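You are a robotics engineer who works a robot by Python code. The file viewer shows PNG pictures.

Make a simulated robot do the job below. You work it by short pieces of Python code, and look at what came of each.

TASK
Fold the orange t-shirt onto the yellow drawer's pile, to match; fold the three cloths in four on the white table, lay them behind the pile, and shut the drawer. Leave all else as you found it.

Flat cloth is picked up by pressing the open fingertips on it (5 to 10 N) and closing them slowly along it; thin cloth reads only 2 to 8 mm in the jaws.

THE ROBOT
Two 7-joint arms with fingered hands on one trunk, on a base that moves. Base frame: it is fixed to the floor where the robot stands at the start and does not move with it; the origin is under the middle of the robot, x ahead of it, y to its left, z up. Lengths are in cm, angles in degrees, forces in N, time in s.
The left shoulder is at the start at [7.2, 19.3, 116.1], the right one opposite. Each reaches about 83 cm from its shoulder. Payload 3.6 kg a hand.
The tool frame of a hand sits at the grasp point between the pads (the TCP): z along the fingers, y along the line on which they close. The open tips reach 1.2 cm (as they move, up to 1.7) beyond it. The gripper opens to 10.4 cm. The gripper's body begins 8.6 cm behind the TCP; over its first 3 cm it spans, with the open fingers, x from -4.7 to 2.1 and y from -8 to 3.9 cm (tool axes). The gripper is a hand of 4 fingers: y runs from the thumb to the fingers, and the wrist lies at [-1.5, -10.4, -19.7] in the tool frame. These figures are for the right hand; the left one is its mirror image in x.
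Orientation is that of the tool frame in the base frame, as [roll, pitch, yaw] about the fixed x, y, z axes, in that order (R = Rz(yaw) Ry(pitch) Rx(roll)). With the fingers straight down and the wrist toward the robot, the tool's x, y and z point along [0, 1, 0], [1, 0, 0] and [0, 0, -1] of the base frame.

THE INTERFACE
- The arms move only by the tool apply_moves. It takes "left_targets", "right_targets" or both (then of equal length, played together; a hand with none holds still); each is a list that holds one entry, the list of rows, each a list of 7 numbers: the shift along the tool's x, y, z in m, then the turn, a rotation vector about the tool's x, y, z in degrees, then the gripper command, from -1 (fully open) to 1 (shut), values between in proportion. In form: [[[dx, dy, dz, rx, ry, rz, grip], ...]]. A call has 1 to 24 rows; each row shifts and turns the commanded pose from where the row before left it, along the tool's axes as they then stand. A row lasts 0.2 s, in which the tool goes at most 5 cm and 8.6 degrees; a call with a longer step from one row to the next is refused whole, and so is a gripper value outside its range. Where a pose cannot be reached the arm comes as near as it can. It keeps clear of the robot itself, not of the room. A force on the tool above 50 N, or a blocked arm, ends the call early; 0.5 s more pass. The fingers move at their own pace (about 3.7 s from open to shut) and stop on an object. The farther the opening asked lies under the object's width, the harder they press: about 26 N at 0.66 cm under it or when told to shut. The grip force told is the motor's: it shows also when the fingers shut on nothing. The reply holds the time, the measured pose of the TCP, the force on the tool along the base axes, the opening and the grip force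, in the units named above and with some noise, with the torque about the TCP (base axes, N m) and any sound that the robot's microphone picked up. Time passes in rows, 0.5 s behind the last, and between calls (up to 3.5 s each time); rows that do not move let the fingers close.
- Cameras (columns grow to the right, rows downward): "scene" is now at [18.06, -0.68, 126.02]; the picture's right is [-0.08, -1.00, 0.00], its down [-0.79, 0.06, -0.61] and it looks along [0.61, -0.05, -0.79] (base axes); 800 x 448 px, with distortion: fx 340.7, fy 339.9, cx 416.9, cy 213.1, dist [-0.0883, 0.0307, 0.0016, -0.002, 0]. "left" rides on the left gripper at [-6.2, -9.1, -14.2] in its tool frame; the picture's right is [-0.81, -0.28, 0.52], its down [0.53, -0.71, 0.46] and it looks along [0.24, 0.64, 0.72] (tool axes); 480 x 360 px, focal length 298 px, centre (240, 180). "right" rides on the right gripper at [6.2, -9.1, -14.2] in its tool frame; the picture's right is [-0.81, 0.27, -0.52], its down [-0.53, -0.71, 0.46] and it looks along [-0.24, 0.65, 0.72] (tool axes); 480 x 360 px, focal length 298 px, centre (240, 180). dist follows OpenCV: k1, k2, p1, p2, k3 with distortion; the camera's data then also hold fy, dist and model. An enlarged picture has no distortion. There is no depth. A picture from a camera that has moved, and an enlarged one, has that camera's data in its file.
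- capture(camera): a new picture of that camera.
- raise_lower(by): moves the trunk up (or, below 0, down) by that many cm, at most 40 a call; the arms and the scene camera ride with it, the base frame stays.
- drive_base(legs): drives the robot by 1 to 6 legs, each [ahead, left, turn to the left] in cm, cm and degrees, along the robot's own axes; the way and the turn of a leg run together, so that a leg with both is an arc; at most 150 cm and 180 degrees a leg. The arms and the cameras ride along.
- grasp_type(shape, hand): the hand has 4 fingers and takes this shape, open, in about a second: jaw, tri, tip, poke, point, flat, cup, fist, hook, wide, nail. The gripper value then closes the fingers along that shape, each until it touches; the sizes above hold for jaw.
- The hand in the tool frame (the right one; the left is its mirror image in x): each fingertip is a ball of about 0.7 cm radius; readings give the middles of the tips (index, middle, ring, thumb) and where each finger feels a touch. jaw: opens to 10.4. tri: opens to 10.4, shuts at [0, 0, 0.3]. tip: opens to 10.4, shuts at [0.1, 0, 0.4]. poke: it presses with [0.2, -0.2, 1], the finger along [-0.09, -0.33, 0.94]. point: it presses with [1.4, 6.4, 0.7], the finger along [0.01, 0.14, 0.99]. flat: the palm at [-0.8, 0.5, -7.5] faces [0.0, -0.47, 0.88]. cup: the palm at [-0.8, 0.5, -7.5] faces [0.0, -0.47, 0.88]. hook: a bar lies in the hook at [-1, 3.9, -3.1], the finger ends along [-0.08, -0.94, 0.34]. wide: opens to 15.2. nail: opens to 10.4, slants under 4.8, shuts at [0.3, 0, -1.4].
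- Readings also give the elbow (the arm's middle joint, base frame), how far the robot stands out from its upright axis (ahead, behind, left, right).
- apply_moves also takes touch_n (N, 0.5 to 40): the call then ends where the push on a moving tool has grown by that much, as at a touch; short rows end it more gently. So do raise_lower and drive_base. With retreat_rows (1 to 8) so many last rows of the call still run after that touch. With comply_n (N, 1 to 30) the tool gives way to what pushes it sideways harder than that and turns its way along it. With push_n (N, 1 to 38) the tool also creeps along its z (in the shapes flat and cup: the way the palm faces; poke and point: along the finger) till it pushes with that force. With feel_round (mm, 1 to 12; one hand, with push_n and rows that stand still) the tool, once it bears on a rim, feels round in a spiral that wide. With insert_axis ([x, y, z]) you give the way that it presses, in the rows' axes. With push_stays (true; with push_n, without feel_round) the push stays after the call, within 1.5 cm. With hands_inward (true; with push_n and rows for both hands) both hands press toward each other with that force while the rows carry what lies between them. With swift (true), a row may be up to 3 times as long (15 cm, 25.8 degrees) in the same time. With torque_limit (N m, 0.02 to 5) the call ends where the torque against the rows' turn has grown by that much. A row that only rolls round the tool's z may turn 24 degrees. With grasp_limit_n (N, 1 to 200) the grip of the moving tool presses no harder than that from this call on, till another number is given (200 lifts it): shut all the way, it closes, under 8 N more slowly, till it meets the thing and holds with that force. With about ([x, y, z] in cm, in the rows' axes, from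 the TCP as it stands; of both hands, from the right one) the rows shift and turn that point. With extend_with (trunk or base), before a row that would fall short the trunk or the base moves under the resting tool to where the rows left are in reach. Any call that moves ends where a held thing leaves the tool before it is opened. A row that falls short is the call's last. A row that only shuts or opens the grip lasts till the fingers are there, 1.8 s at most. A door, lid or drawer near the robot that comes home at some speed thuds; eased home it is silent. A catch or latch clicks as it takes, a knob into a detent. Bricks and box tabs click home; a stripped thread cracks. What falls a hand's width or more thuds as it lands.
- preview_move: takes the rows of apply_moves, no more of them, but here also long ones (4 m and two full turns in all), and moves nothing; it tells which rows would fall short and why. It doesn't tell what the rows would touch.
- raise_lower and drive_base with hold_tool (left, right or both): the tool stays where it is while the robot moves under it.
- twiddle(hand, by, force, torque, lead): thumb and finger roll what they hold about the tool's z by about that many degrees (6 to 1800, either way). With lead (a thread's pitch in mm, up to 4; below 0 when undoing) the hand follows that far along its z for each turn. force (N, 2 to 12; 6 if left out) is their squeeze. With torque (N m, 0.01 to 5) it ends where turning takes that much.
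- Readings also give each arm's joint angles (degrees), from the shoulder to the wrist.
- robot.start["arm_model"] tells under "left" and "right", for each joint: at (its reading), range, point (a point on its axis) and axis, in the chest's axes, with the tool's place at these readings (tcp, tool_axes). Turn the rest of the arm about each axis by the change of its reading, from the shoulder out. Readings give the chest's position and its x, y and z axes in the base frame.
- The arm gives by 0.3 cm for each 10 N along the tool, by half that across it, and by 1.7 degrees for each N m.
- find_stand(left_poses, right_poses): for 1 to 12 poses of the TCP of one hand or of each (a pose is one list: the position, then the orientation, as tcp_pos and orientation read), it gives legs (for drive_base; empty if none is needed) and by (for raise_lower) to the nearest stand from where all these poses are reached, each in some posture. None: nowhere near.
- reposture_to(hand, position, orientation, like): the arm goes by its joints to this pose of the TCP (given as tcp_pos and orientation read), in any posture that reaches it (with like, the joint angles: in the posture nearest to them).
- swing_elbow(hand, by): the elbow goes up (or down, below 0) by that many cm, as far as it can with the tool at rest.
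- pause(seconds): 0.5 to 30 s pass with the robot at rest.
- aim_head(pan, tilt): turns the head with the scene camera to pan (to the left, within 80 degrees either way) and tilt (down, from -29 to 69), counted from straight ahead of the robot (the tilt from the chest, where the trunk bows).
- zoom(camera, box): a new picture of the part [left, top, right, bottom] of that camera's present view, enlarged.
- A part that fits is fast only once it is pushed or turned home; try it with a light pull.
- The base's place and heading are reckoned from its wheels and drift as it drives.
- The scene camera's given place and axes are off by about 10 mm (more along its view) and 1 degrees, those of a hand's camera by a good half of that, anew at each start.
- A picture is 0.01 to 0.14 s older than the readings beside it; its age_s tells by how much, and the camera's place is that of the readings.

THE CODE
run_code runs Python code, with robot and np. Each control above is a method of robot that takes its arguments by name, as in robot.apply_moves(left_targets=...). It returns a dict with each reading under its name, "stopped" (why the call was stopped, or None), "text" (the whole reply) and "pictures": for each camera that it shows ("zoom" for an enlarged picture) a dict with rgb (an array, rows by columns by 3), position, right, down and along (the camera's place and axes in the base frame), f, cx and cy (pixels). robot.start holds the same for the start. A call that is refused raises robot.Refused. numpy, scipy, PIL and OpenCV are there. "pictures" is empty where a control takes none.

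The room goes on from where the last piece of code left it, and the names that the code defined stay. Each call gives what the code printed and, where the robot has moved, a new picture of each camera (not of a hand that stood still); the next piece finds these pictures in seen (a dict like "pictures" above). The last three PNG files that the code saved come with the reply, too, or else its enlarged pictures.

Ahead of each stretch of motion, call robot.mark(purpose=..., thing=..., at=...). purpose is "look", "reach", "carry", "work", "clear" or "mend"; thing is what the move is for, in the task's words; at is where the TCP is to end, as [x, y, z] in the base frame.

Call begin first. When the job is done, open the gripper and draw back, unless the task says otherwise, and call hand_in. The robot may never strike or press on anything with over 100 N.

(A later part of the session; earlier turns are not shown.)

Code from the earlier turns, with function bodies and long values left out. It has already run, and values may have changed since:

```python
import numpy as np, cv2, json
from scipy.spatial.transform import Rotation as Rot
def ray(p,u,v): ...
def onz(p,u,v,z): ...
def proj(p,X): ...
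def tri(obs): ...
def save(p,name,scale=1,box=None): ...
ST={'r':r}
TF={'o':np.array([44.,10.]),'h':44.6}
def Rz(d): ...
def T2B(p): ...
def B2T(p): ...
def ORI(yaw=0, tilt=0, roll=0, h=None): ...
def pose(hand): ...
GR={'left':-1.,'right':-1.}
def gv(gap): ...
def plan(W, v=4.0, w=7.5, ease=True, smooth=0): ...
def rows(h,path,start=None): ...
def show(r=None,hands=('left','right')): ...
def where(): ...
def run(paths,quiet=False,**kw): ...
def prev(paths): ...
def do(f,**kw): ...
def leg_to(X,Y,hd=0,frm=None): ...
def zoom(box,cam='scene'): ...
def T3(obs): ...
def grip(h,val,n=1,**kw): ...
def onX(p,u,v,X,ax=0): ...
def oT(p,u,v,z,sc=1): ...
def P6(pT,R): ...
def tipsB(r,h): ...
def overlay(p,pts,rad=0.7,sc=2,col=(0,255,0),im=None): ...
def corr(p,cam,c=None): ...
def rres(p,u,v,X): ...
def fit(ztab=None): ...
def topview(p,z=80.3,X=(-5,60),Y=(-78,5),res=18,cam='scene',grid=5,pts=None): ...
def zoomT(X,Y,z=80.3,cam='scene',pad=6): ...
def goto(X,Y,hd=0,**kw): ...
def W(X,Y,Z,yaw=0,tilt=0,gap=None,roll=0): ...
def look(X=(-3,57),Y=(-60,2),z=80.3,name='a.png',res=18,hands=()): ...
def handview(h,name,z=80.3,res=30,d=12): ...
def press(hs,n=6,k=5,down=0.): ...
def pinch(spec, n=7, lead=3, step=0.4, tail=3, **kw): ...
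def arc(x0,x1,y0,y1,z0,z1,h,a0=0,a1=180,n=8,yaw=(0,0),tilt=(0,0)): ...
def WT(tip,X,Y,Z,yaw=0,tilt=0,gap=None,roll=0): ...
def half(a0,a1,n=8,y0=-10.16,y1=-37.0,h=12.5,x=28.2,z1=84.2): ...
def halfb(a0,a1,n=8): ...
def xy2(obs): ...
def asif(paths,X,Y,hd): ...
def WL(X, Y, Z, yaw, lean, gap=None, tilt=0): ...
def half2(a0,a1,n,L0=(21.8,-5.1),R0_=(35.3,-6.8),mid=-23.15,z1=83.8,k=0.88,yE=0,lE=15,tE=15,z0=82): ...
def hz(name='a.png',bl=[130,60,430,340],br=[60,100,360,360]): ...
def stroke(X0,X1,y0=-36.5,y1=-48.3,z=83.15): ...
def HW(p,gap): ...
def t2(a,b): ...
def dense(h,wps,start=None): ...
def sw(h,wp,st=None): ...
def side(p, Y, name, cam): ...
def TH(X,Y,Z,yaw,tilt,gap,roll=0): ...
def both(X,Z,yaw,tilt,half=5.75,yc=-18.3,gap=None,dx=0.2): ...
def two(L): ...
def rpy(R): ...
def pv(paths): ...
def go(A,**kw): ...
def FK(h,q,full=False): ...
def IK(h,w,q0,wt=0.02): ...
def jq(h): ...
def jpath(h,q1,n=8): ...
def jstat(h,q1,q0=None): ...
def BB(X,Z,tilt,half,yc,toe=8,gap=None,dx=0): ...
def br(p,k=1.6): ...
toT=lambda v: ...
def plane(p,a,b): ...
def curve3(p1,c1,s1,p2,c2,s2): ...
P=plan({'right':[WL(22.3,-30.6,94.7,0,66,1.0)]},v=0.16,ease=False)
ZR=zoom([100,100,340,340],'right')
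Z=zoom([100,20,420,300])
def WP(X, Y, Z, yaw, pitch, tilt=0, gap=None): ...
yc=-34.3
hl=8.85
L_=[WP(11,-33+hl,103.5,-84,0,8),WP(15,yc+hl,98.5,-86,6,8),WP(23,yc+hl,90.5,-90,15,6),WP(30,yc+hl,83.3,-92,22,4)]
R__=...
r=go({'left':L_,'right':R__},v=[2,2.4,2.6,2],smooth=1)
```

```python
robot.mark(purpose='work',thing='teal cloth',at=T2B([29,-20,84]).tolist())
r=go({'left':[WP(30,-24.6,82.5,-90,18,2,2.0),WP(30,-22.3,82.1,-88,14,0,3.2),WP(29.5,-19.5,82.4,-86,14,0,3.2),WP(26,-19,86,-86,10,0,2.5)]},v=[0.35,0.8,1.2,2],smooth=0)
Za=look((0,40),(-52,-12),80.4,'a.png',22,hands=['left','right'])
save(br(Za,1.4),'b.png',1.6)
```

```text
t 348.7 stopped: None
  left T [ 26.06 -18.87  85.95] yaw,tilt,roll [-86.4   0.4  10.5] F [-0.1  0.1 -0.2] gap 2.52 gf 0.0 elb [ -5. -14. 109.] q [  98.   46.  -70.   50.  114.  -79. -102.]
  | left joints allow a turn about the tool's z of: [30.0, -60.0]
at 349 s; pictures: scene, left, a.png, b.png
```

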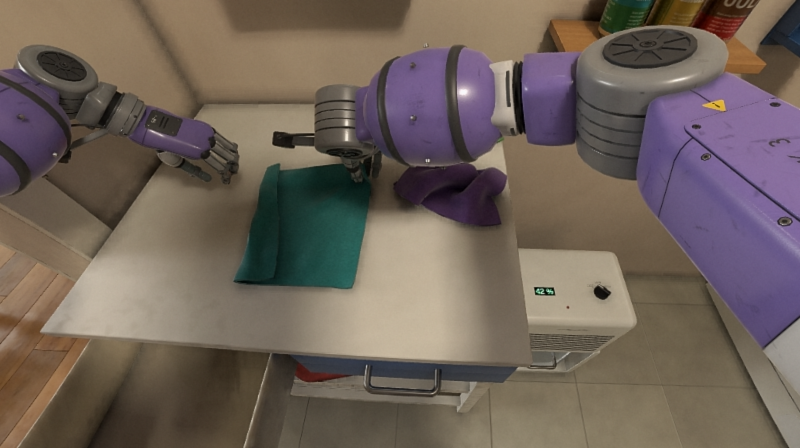

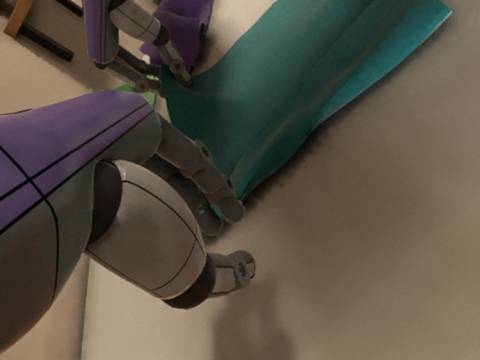

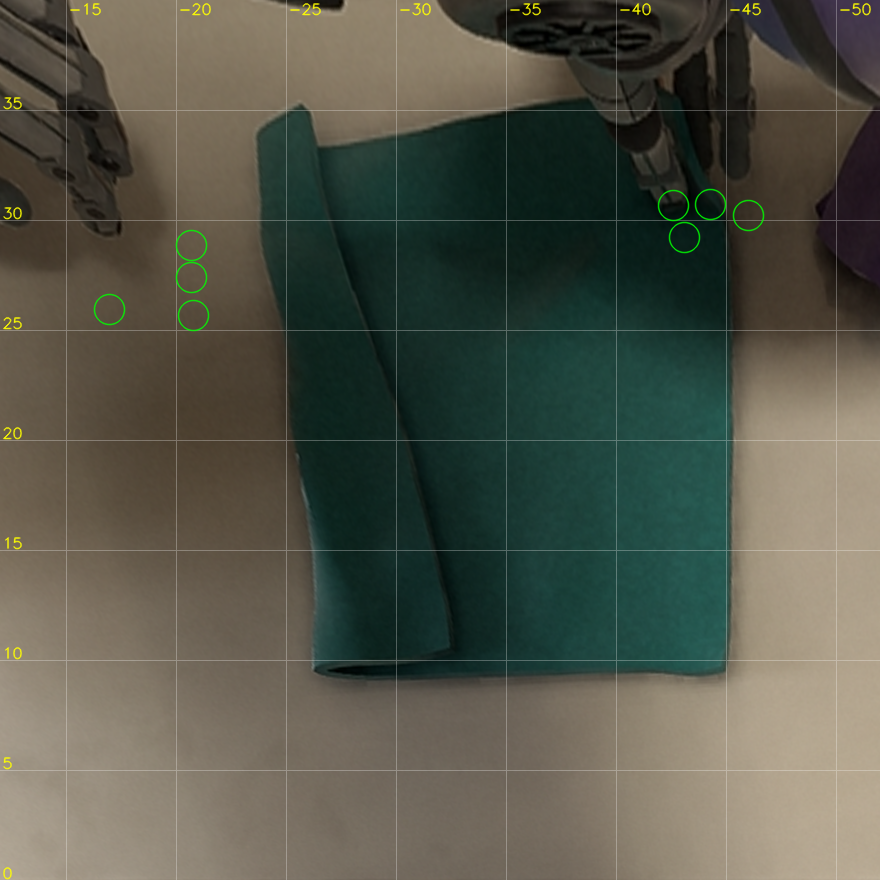

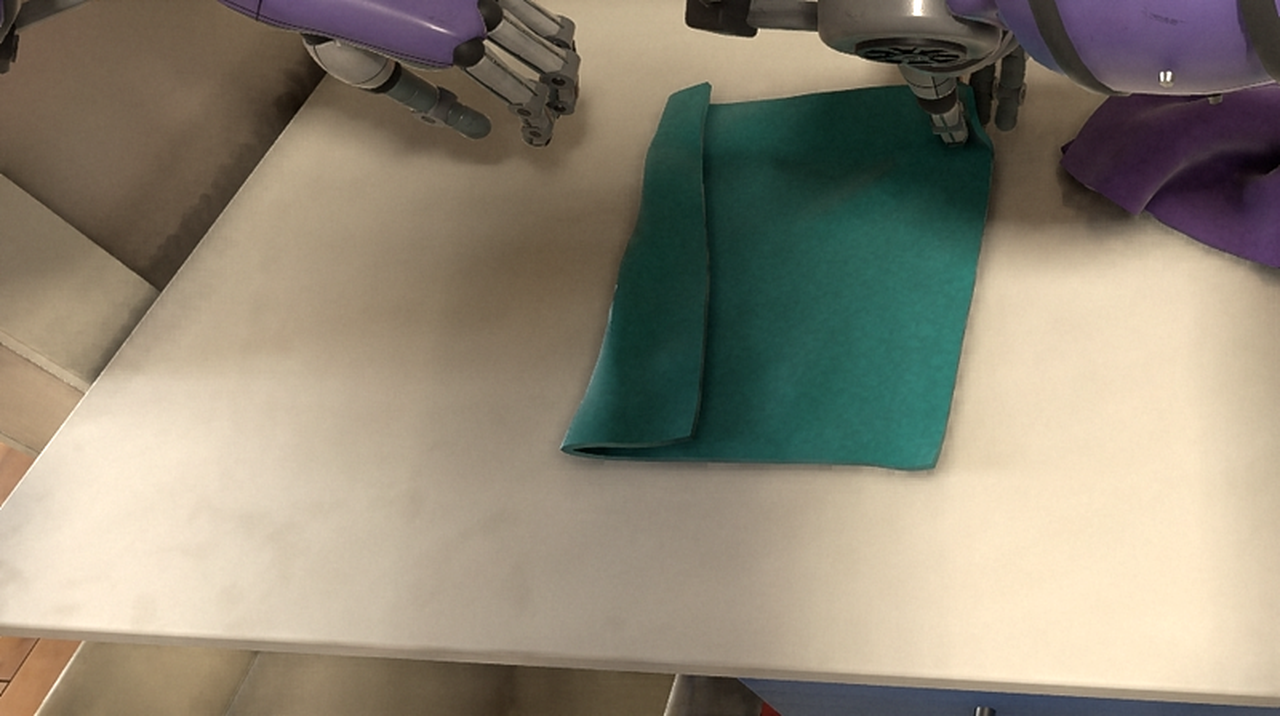

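```python
robot.mark(purpose='work',thing='teal cloth',at=T2B([14.5,-29,81.4]).tolist())
r=go({'left':[W(17,-32,85.5,-88,-2,0.6),W(14.5,-34.3,83.6,-88,-3,0.4),W(14.5,-34.3,81.9,-88,-3,0.4)]},v=[3,1.6,1],smooth=0)
ZL=zoom([130,100,430,340],'left');save(br(ZL,1.3),'a.png',2)
Za=look((0,40),(-52,-12),80.4,'b.png',22,hands=['left','right'])
```

```text
t 351.4 stopped: None
  left T [ 14.42 -34.36  81.97] yaw,tilt,roll [-87.7  -2.5  -0.4] F [-0.2  0.5  0.1] gap 0.56 gf 0.0 elb [ -9. -12. 108.] q [ 92.  55. -79.  96. 105. -63. -64.]
  | left joints allow a turn about the tool's z of: [70.0, -150.0]
at 351 s; pictures: scene, left, a.png, b.png
```

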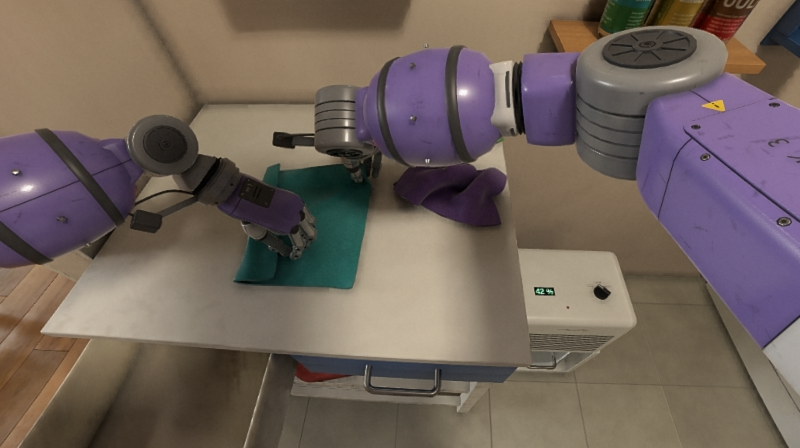

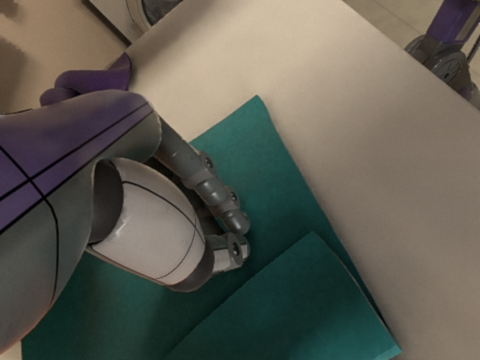

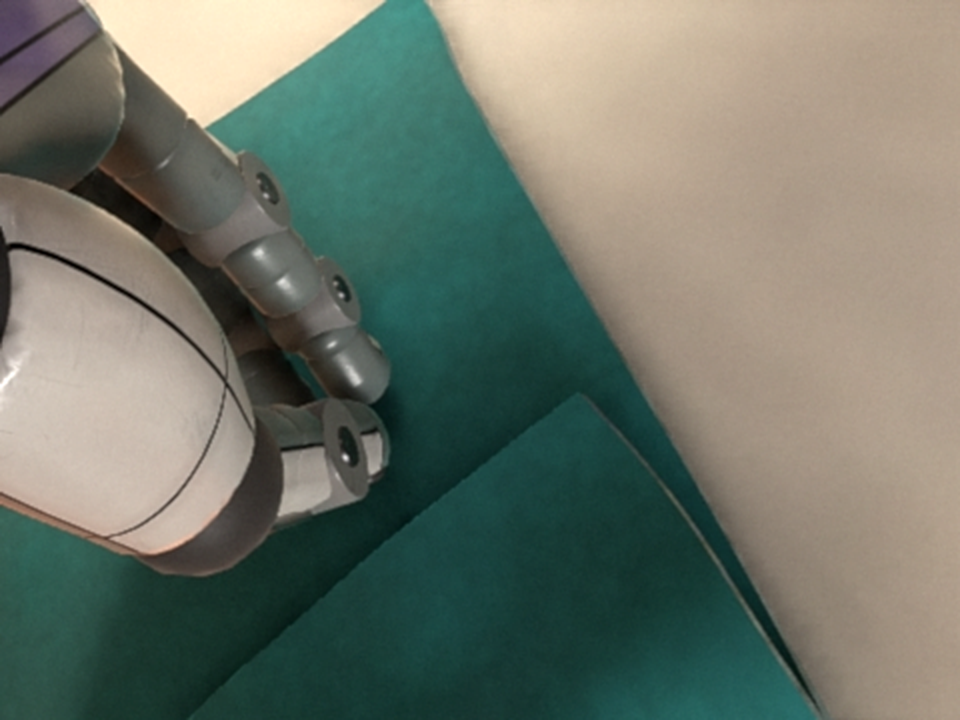

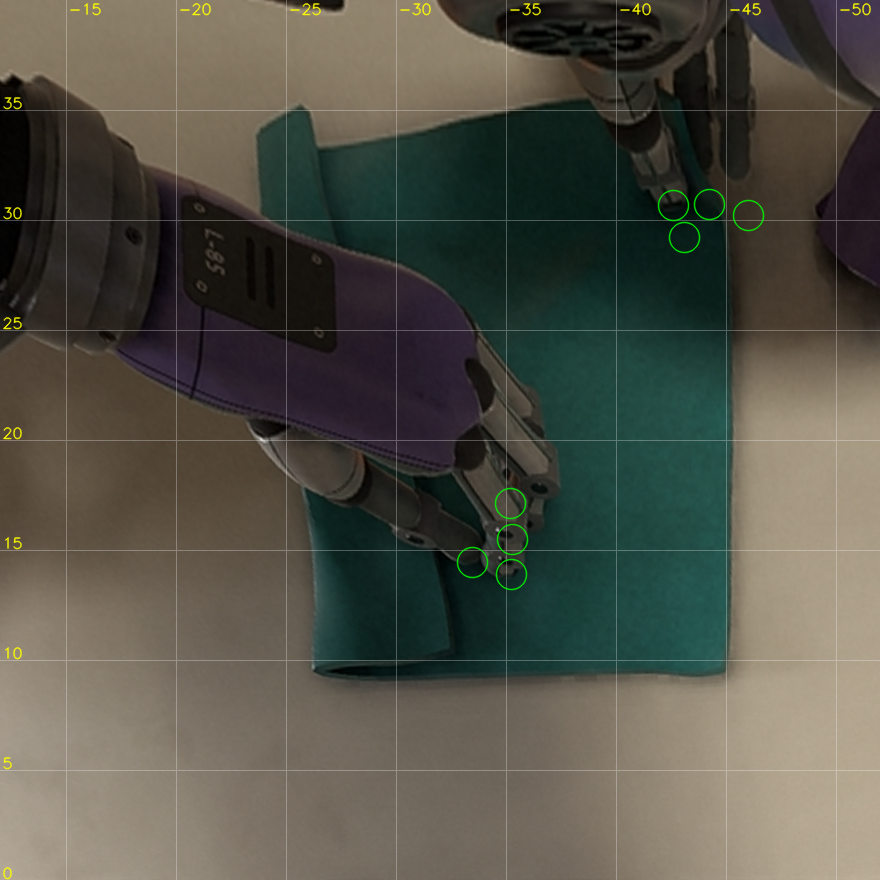

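```python
def spread(spec,n=4,lead=3,step=0.52,**kw):
    # spec {hand:(g0,g1,sh)}; sh +0.5 fingers stand, -0.5 thumb stands
    N=max(int(np.ceil((b-a)/step)) for a,b,_ in spec.values());R={}
    for h,(a,b,sh) in spec.items():
        rw=[[0,0,0,0,0,0,float(GR[h])] for _ in range(lead)]
        for g in np.linspace(a,b,N+1)[1:]: rw.append([0,-sh*(b-a)/N/100,0,0,0,0,gv(g)])
        R[h+'_targets']=[rw];GR[h]=gv(b)
    r=robot.apply_moves(**R,push_n=n,**kw);ST['r']=r;show(r,list(spec));return r
r=spread({'left':(0.5,10.3,0.5)},n=3.5,lead=4)
ZL=zoom([60,60,480,360],'left');save(br(ZL,1.3),'a.png',2)
Za=look((0,40),(-52,-12),80.4,'b.png',22,hands=['left','right'])
```

```text
t 356.5 stopped: None
  left T [ 14.31 -29.4   81.61] yaw,tilt,roll [-87.7  -2.4  -0.2] F [ 0.1 -0.2  2. ] gap 10.12 gf 0.1 elb [-11. -10. 108.] q [ 90.  58. -76.  91. 108. -66. -73.]
  | left joints allow a turn about the tool's z of: [100.0, -180.0]
at 356 s; pictures: scene, left, a.png, b.png
```

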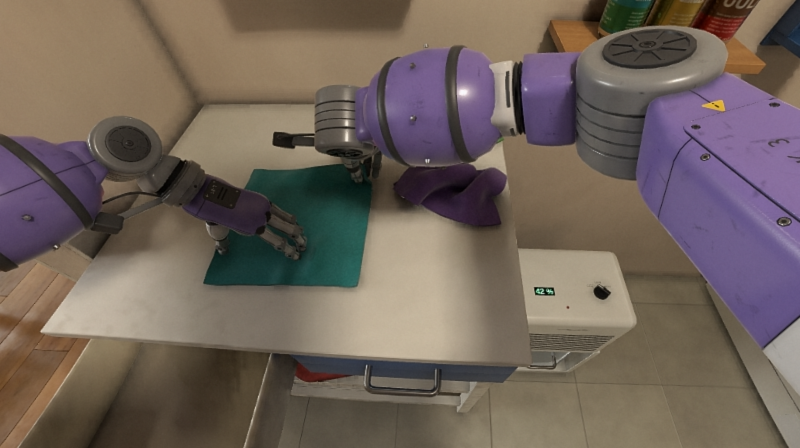

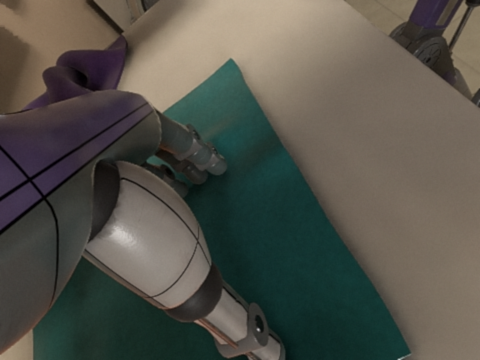

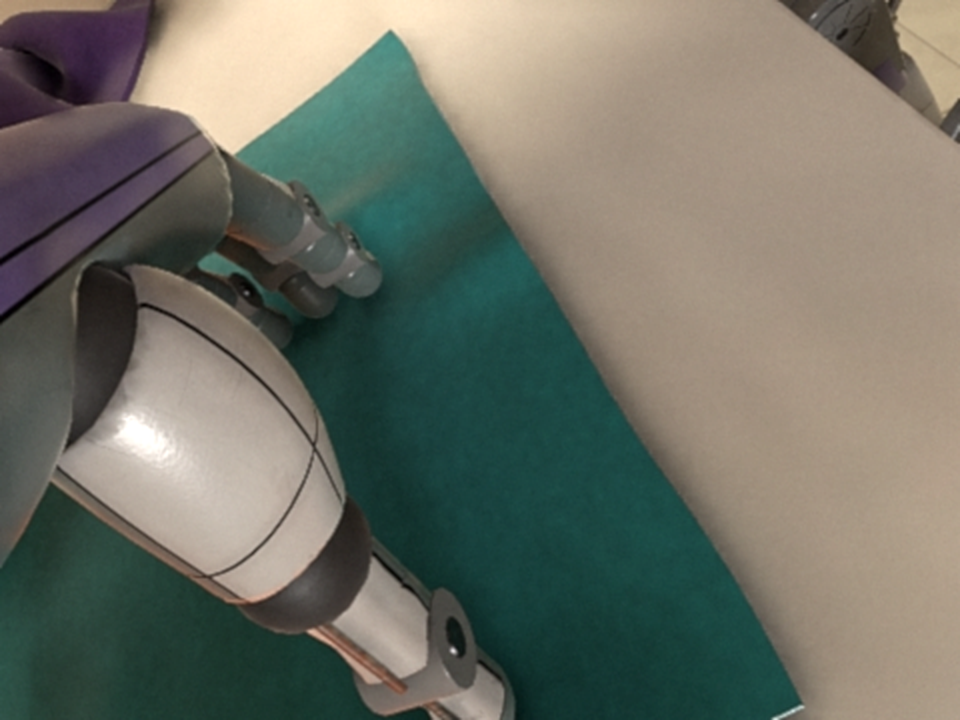

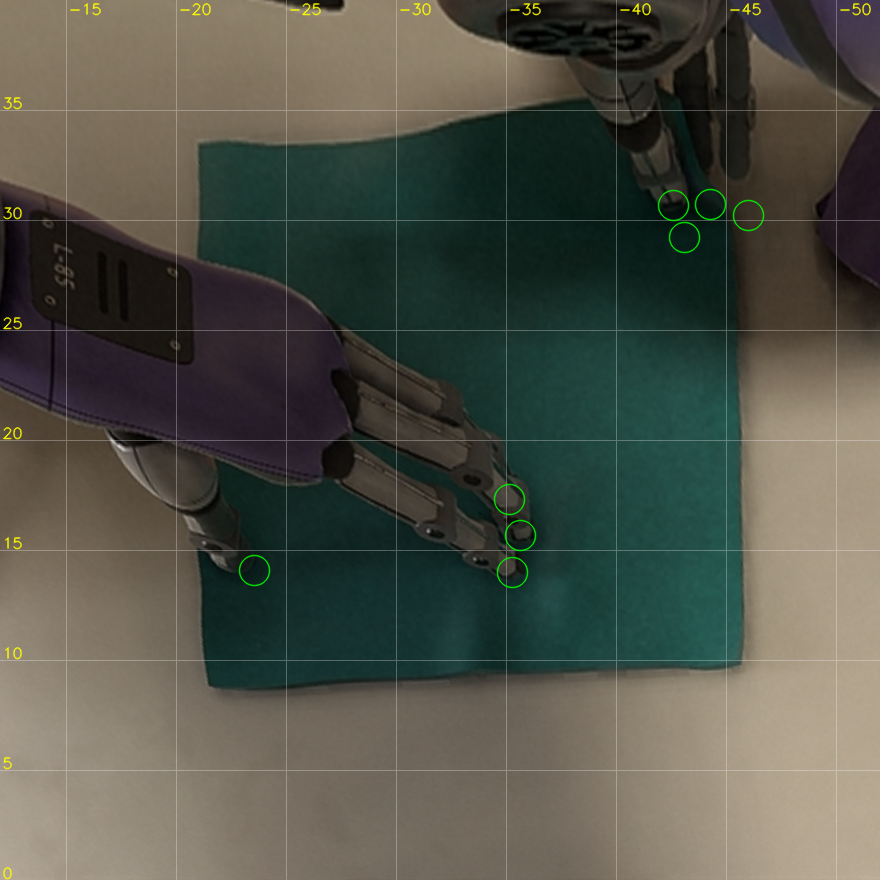

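```python
robot.mark(purpose='reach',thing='teal cloth',at=T2B([30.6,-23.3,81.4]).tolist())
r=go({'left':[W(15.5,-29,84.2,-82,-2,9.5),W(28.5,-24,85.5,-15,0,3.6),W(30.6,-23.3,84,-4,0,3.1),W(30.6,-23.3,81.8,-4,0,3.1)]},v=[1.5,1.35,1.2,1],w=6,smooth=0)
r=pinch({'left':(3.1,-0.55)},n=6,lead=4,grasp_limit_n=13)
Za=look((0,40),(-52,-12),80.4,'b.png',22,hands=['left','right'])
ZL=zoom([130,100,430,340],'left');save(br(ZL,1.3),'a.png',2)
```

```text
t 360.8 stopped: None
  left T [ 30.59 -23.32  81.69] yaw,tilt,roll [-4.1 -0.2  0. ] F [-0.2  0.4  0.2] gap 2.96 gf 0.0 elb [ -7. -13. 108.] q [ 95.  49. -80.  79.  61. -45.  25.]
  | left joints allow a turn about the tool's z of: [60.0, -110.0]
t 363.9 stopped: None
  left T [ 29.37 -23.27  81.27] yaw,tilt,roll [-4.1  0.3 -0.1] F [1.3 0.3 6.2] gap 1.44 gf 13.3 elb [ -8. -13. 107.] q [ 93.  51. -79.  83.  59. -44.  27.]
  | left_mean force: [0.83, 1.41, 6.17]
  | right_mean force: [0.44, -0.34, 0.37]
  | left joints allow a turn about the tool's z of: [70.0, -110.0]
at 364 s; pictures: scene, left, b.png, a.png
```

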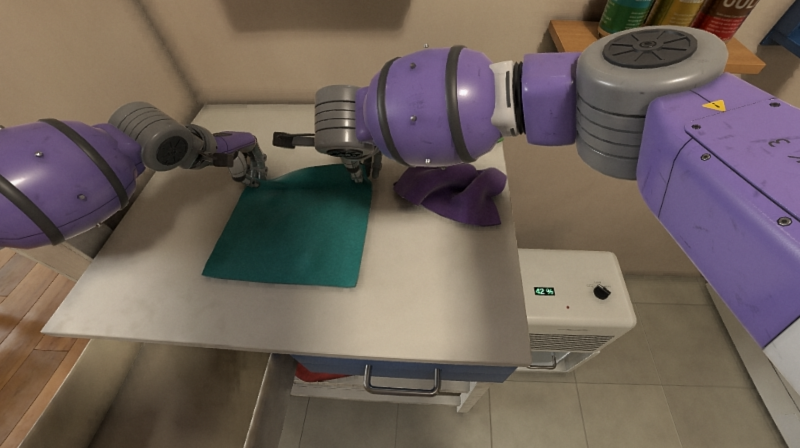

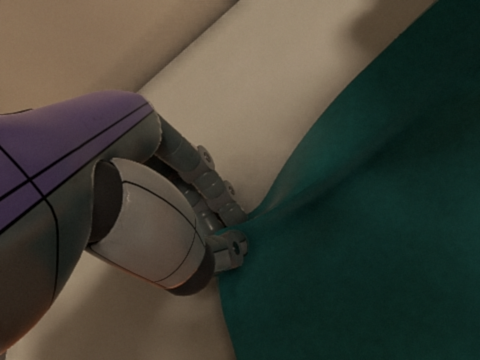

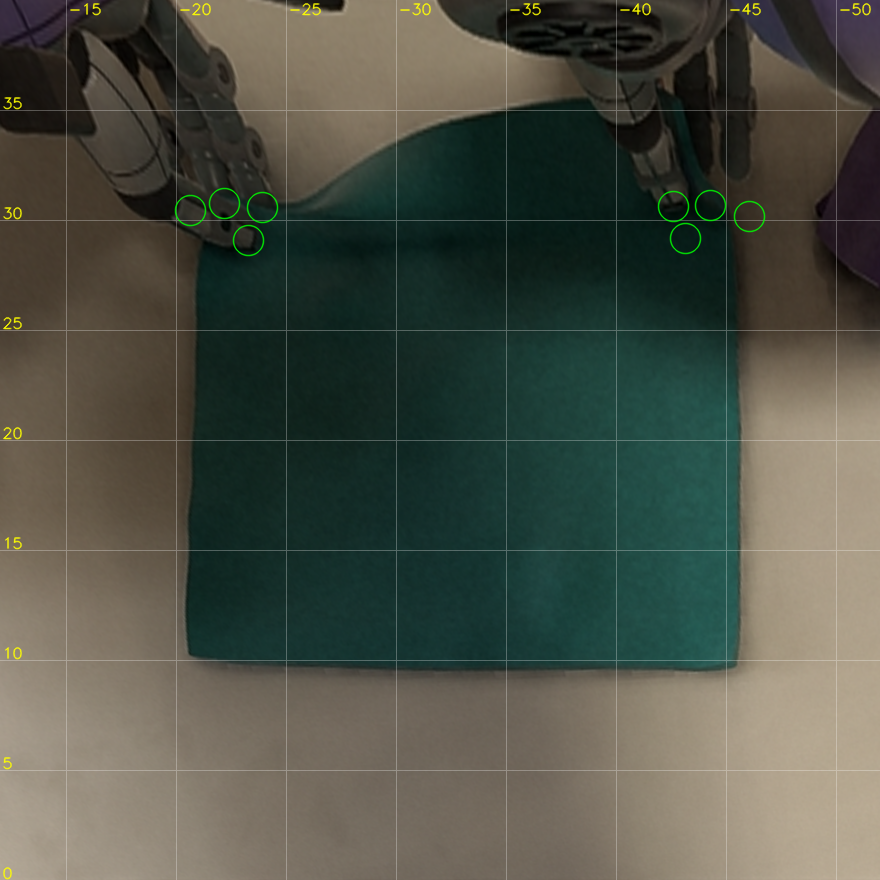

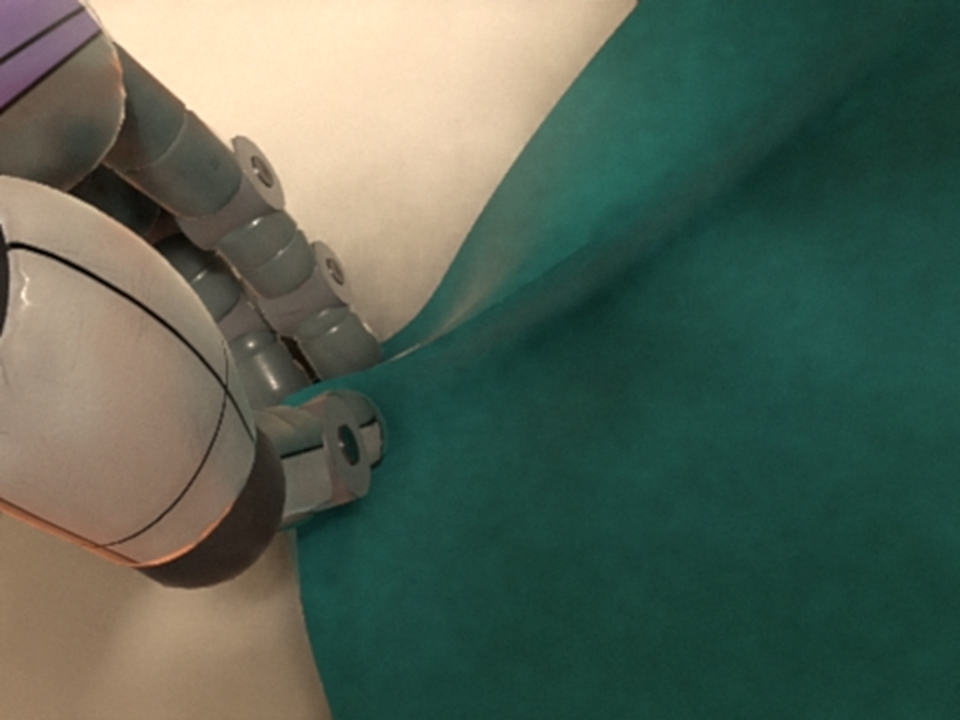

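```python
robot.mark(purpose='work',thing='teal cloth',at=T2B([13,-33,83]).tolist())
AL=arc(29.4,14.6,-23.3,-23.2,81.4,83.0,7.2,0,180,8,yaw=(-4,-6),tilt=(0,26))
AR=arc(30.0,12.3,-43.1,-43.0,83.3,83.2,6.6,0,180,8,yaw=(0,4),tilt=(0,32))
r=go({'left':AL,'right':AR},v=1.9)
Za=look((0,40),(-52,-12),80.6,'b.png',22,hands=['left','right'])
save(br(Za,1.3),'a.png',1.6);hz('c.png')
```

```text
t 367.3 stopped: None
  left T [ 14.38 -23.17  82.73] yaw,tilt,roll [-6.2 25.5  0.6] F [-0.3  0.3  0.5] gap 1.4 gf 12.9 elb [-24.  -7. 111.] q [ 61.  82. -72. 122. -23. -28.  99.]
  right T [ 12.31 -42.94  83.29] yaw,tilt,roll [ 3.9 32.1  0.1] F [-0.1  0.3  0.4] gap 0.0 gf 13.8 elb [  9. -68. 105.] q [ 100.   -3. -120.  111.    6. -115.  124.]
  | left joints allow a turn about the tool's z of: [290.0, -130.0]
  | right joints allow a turn about the tool's z of: [0.0, -120.0]
at 368 s; pictures: scene, right, left, b.png, a.png, c.png
```

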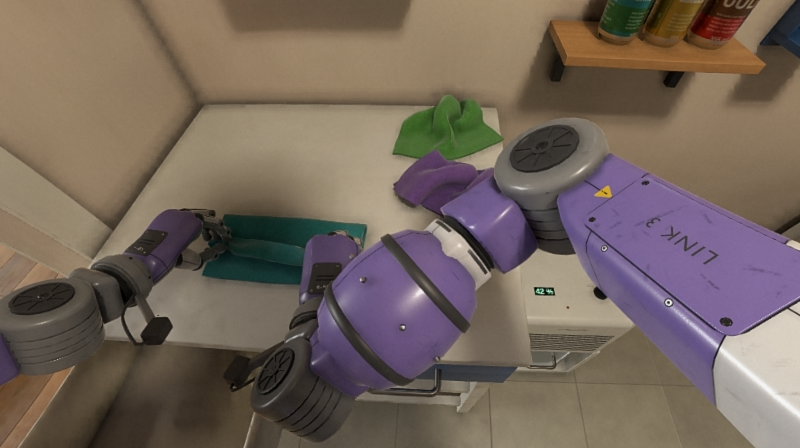

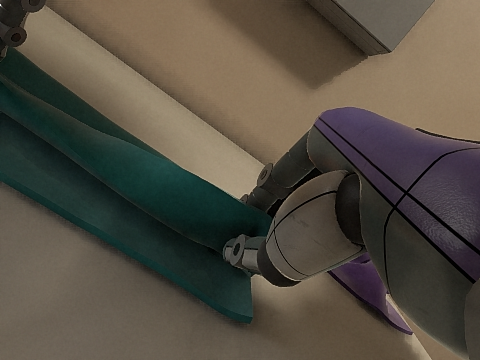

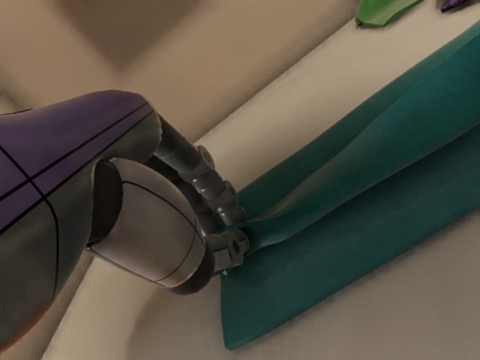

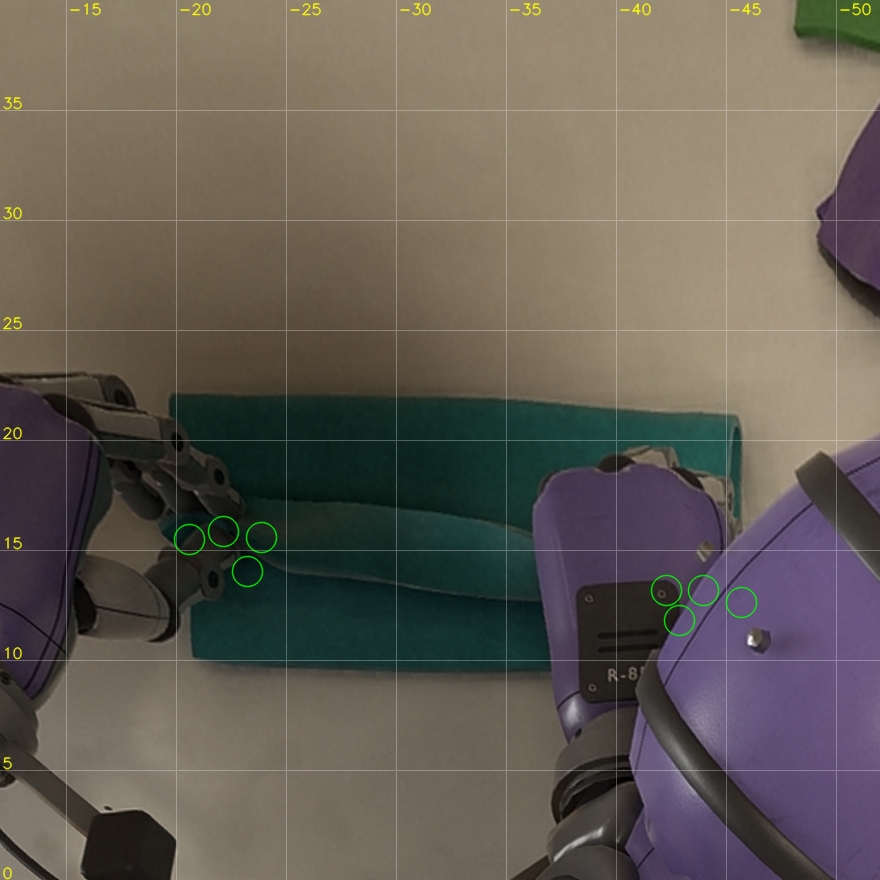

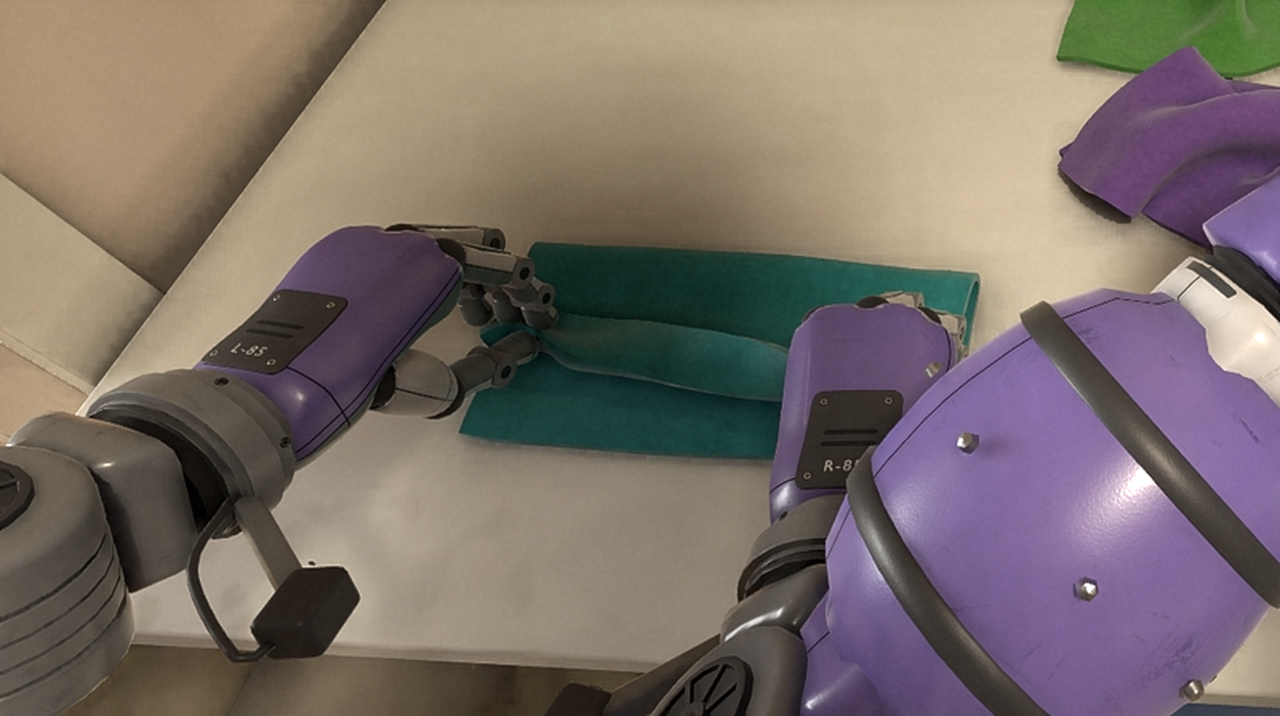

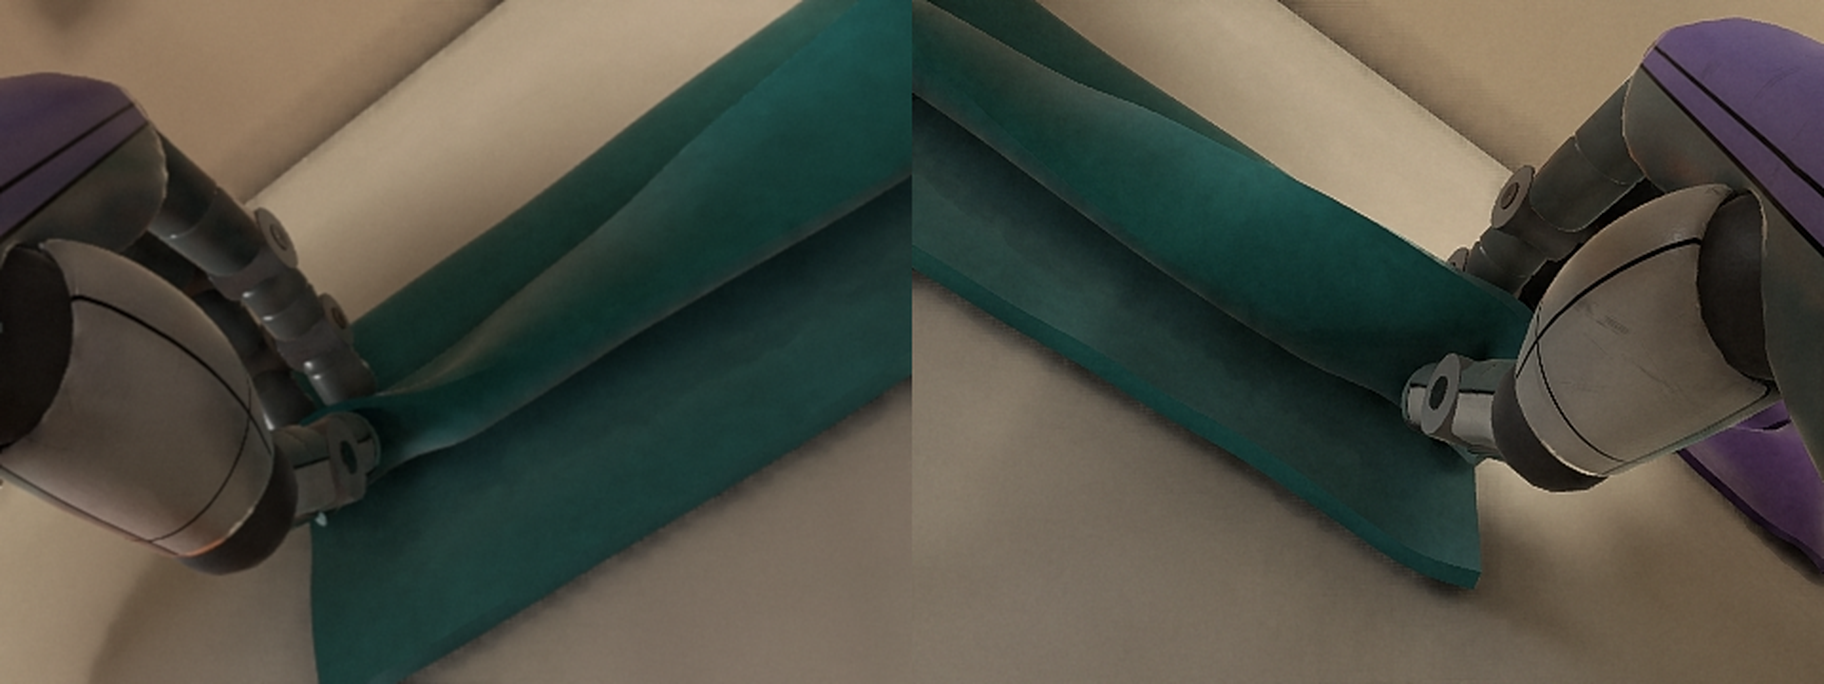

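```python
A={'left':[W(15.0,-23.2,82.5,-6,16),W(14.2,-23.2,82.3,-6,8,2.8),W(11,-23.2,82.2,-6,3,3.2),W(8,-23.2,82.3,-6,3,3.2),W(8.5,-22.5,87,-10,3,3.5)],
   'right':[W(13.3,-43,82.8,6,20),W(12.6,-43,82.4,8,10,2.6),W(10,-43,82.25,10,4,3.2),W(7.5,-43,82.3,12,3,3.2),W(8.5,-46,87,20,3,3.5)]}
P=plan({h:A[h][:1] for h in A},v=0.5,w=4);
print(pv(plan(A)))
r=go({h:A[h][:1] for h in A},v=0.5,w=4)
robot.mark(purpose='clear',thing='teal cloth',at=T2B([8.5,-33,87]).tolist())
r=go({h:A[h][1:] for h in A},v=[0.16,0.9,1.0,1.8],w=4,ease=False)
Za=look((0,40),(-52,-12),80.8,'b.png',22,hands=['left','right'])
save(br(Za,1.3),'a.png',1.6)
```

```text
every row is in reach
t 368.8 stopped: None
  left T [ 14.98 -23.2   82.53] yaw,tilt,roll [-5.9 16.2 -0.3] F [-0.4  0.2  1.1] gap 1.36 gf 13.6 elb [-23.  -7. 111.] q [ 72.  81. -76. 121.  11. -29.  71.]
  right T [ 13.31 -43.01  82.76] yaw,tilt,roll [ 6.1 19.8  0.2] F [ 0.  -0.1  0.3] gap 0.0 gf 14.3 elb [ 10. -71. 105.] q [ 100.    4. -111.  112.   13. -104.  116.]
  | left joints allow a turn about the tool's z of: [10.0, -130.0]
  | right joints allow a turn about the tool's z of: [60.0, -120.0]
t 372.5 stopped: None
  left T [  8.53 -22.57  87.  ] yaw,tilt,roll [-10.1   2.9   0.4] F [-0.2  0.2 -0.2] gap 3.38 gf 0.1 elb [-27.  -6. 116.] q [ 80.  91. -74. 131.  50. -38.  39.]
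  right T [  8.53 -46.06  86.96] yaw,tilt,roll [19.8  3.1 -0.2] F [ 0.4 -0.6  0.3] gap 3.56 gf 0.2 elb [ 11. -77. 108.] q [ 105.   15. -101.  128.   32.  -96.  102.]
  | left joints allow a turn about the tool's z of: [10.0, -130.0]
  | right joints allow a turn about the tool's z of: [70.0, -70.0]
at 372 s; pictures: scene, right, left, b.png, a.png
```

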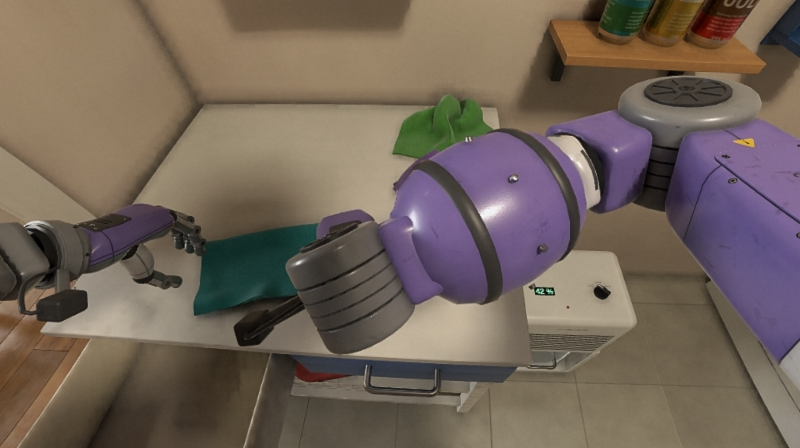

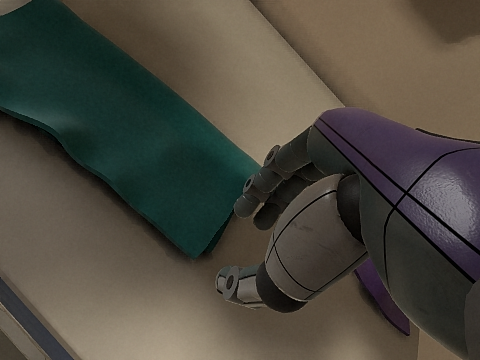

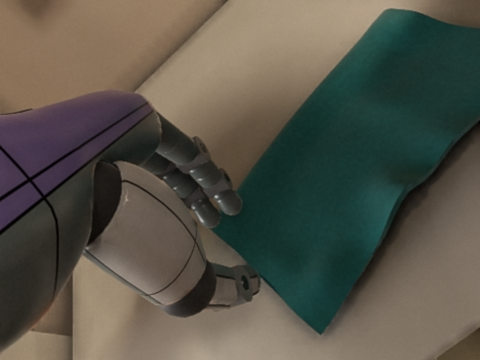

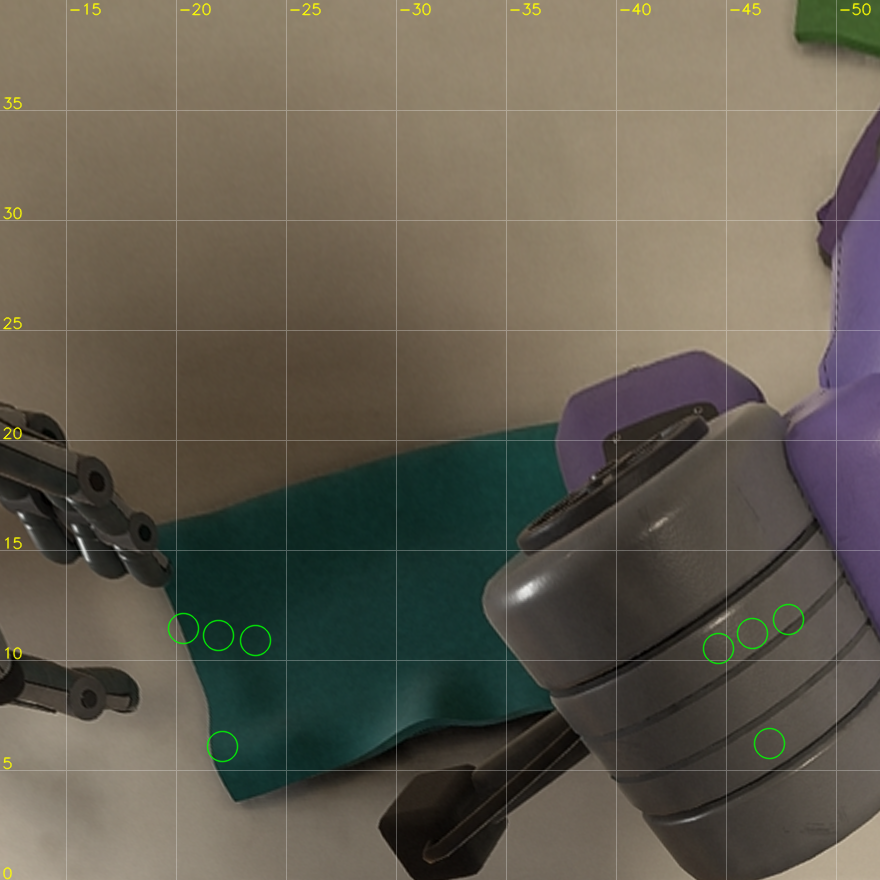

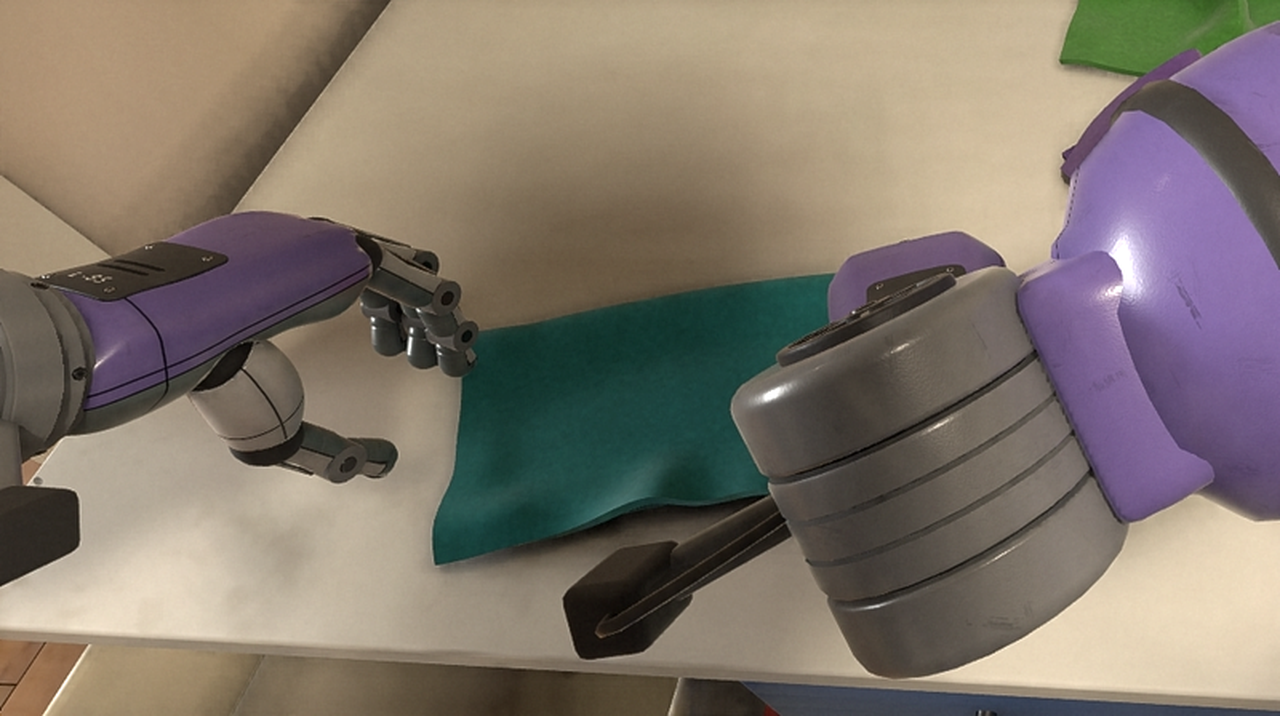

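```python
robot.mark(purpose='clear',thing='teal cloth',at=T2B([15,-68,90]).tolist())
r=go({'right':[W(12,-56,89,22,3,3.5),W(17,-69,90,15,3,3.5)]},v=4,smooth=1)
Za=look((0,30),(-52,-14),81,'b.png',26,hands=['left','right'])
save(br(Za,1.3),'a.png',1.6)
```

```text
t 374.7 stopped: None
  right T [ 16.99 -68.93  90.04] yaw,tilt,roll [15.2  2.7 -0.2] F [ 0.2 -0.6  0.2] gap 3.56 gf 0.0 elb [  -0. -101.  114.] q [ 113.   67. -100.  139.   37.  -69.   77.]
  | right joints allow a turn about the tool's z of: [90.0, -240.0]
at 375 s; pictures: scene, right, b.png, a.png
```

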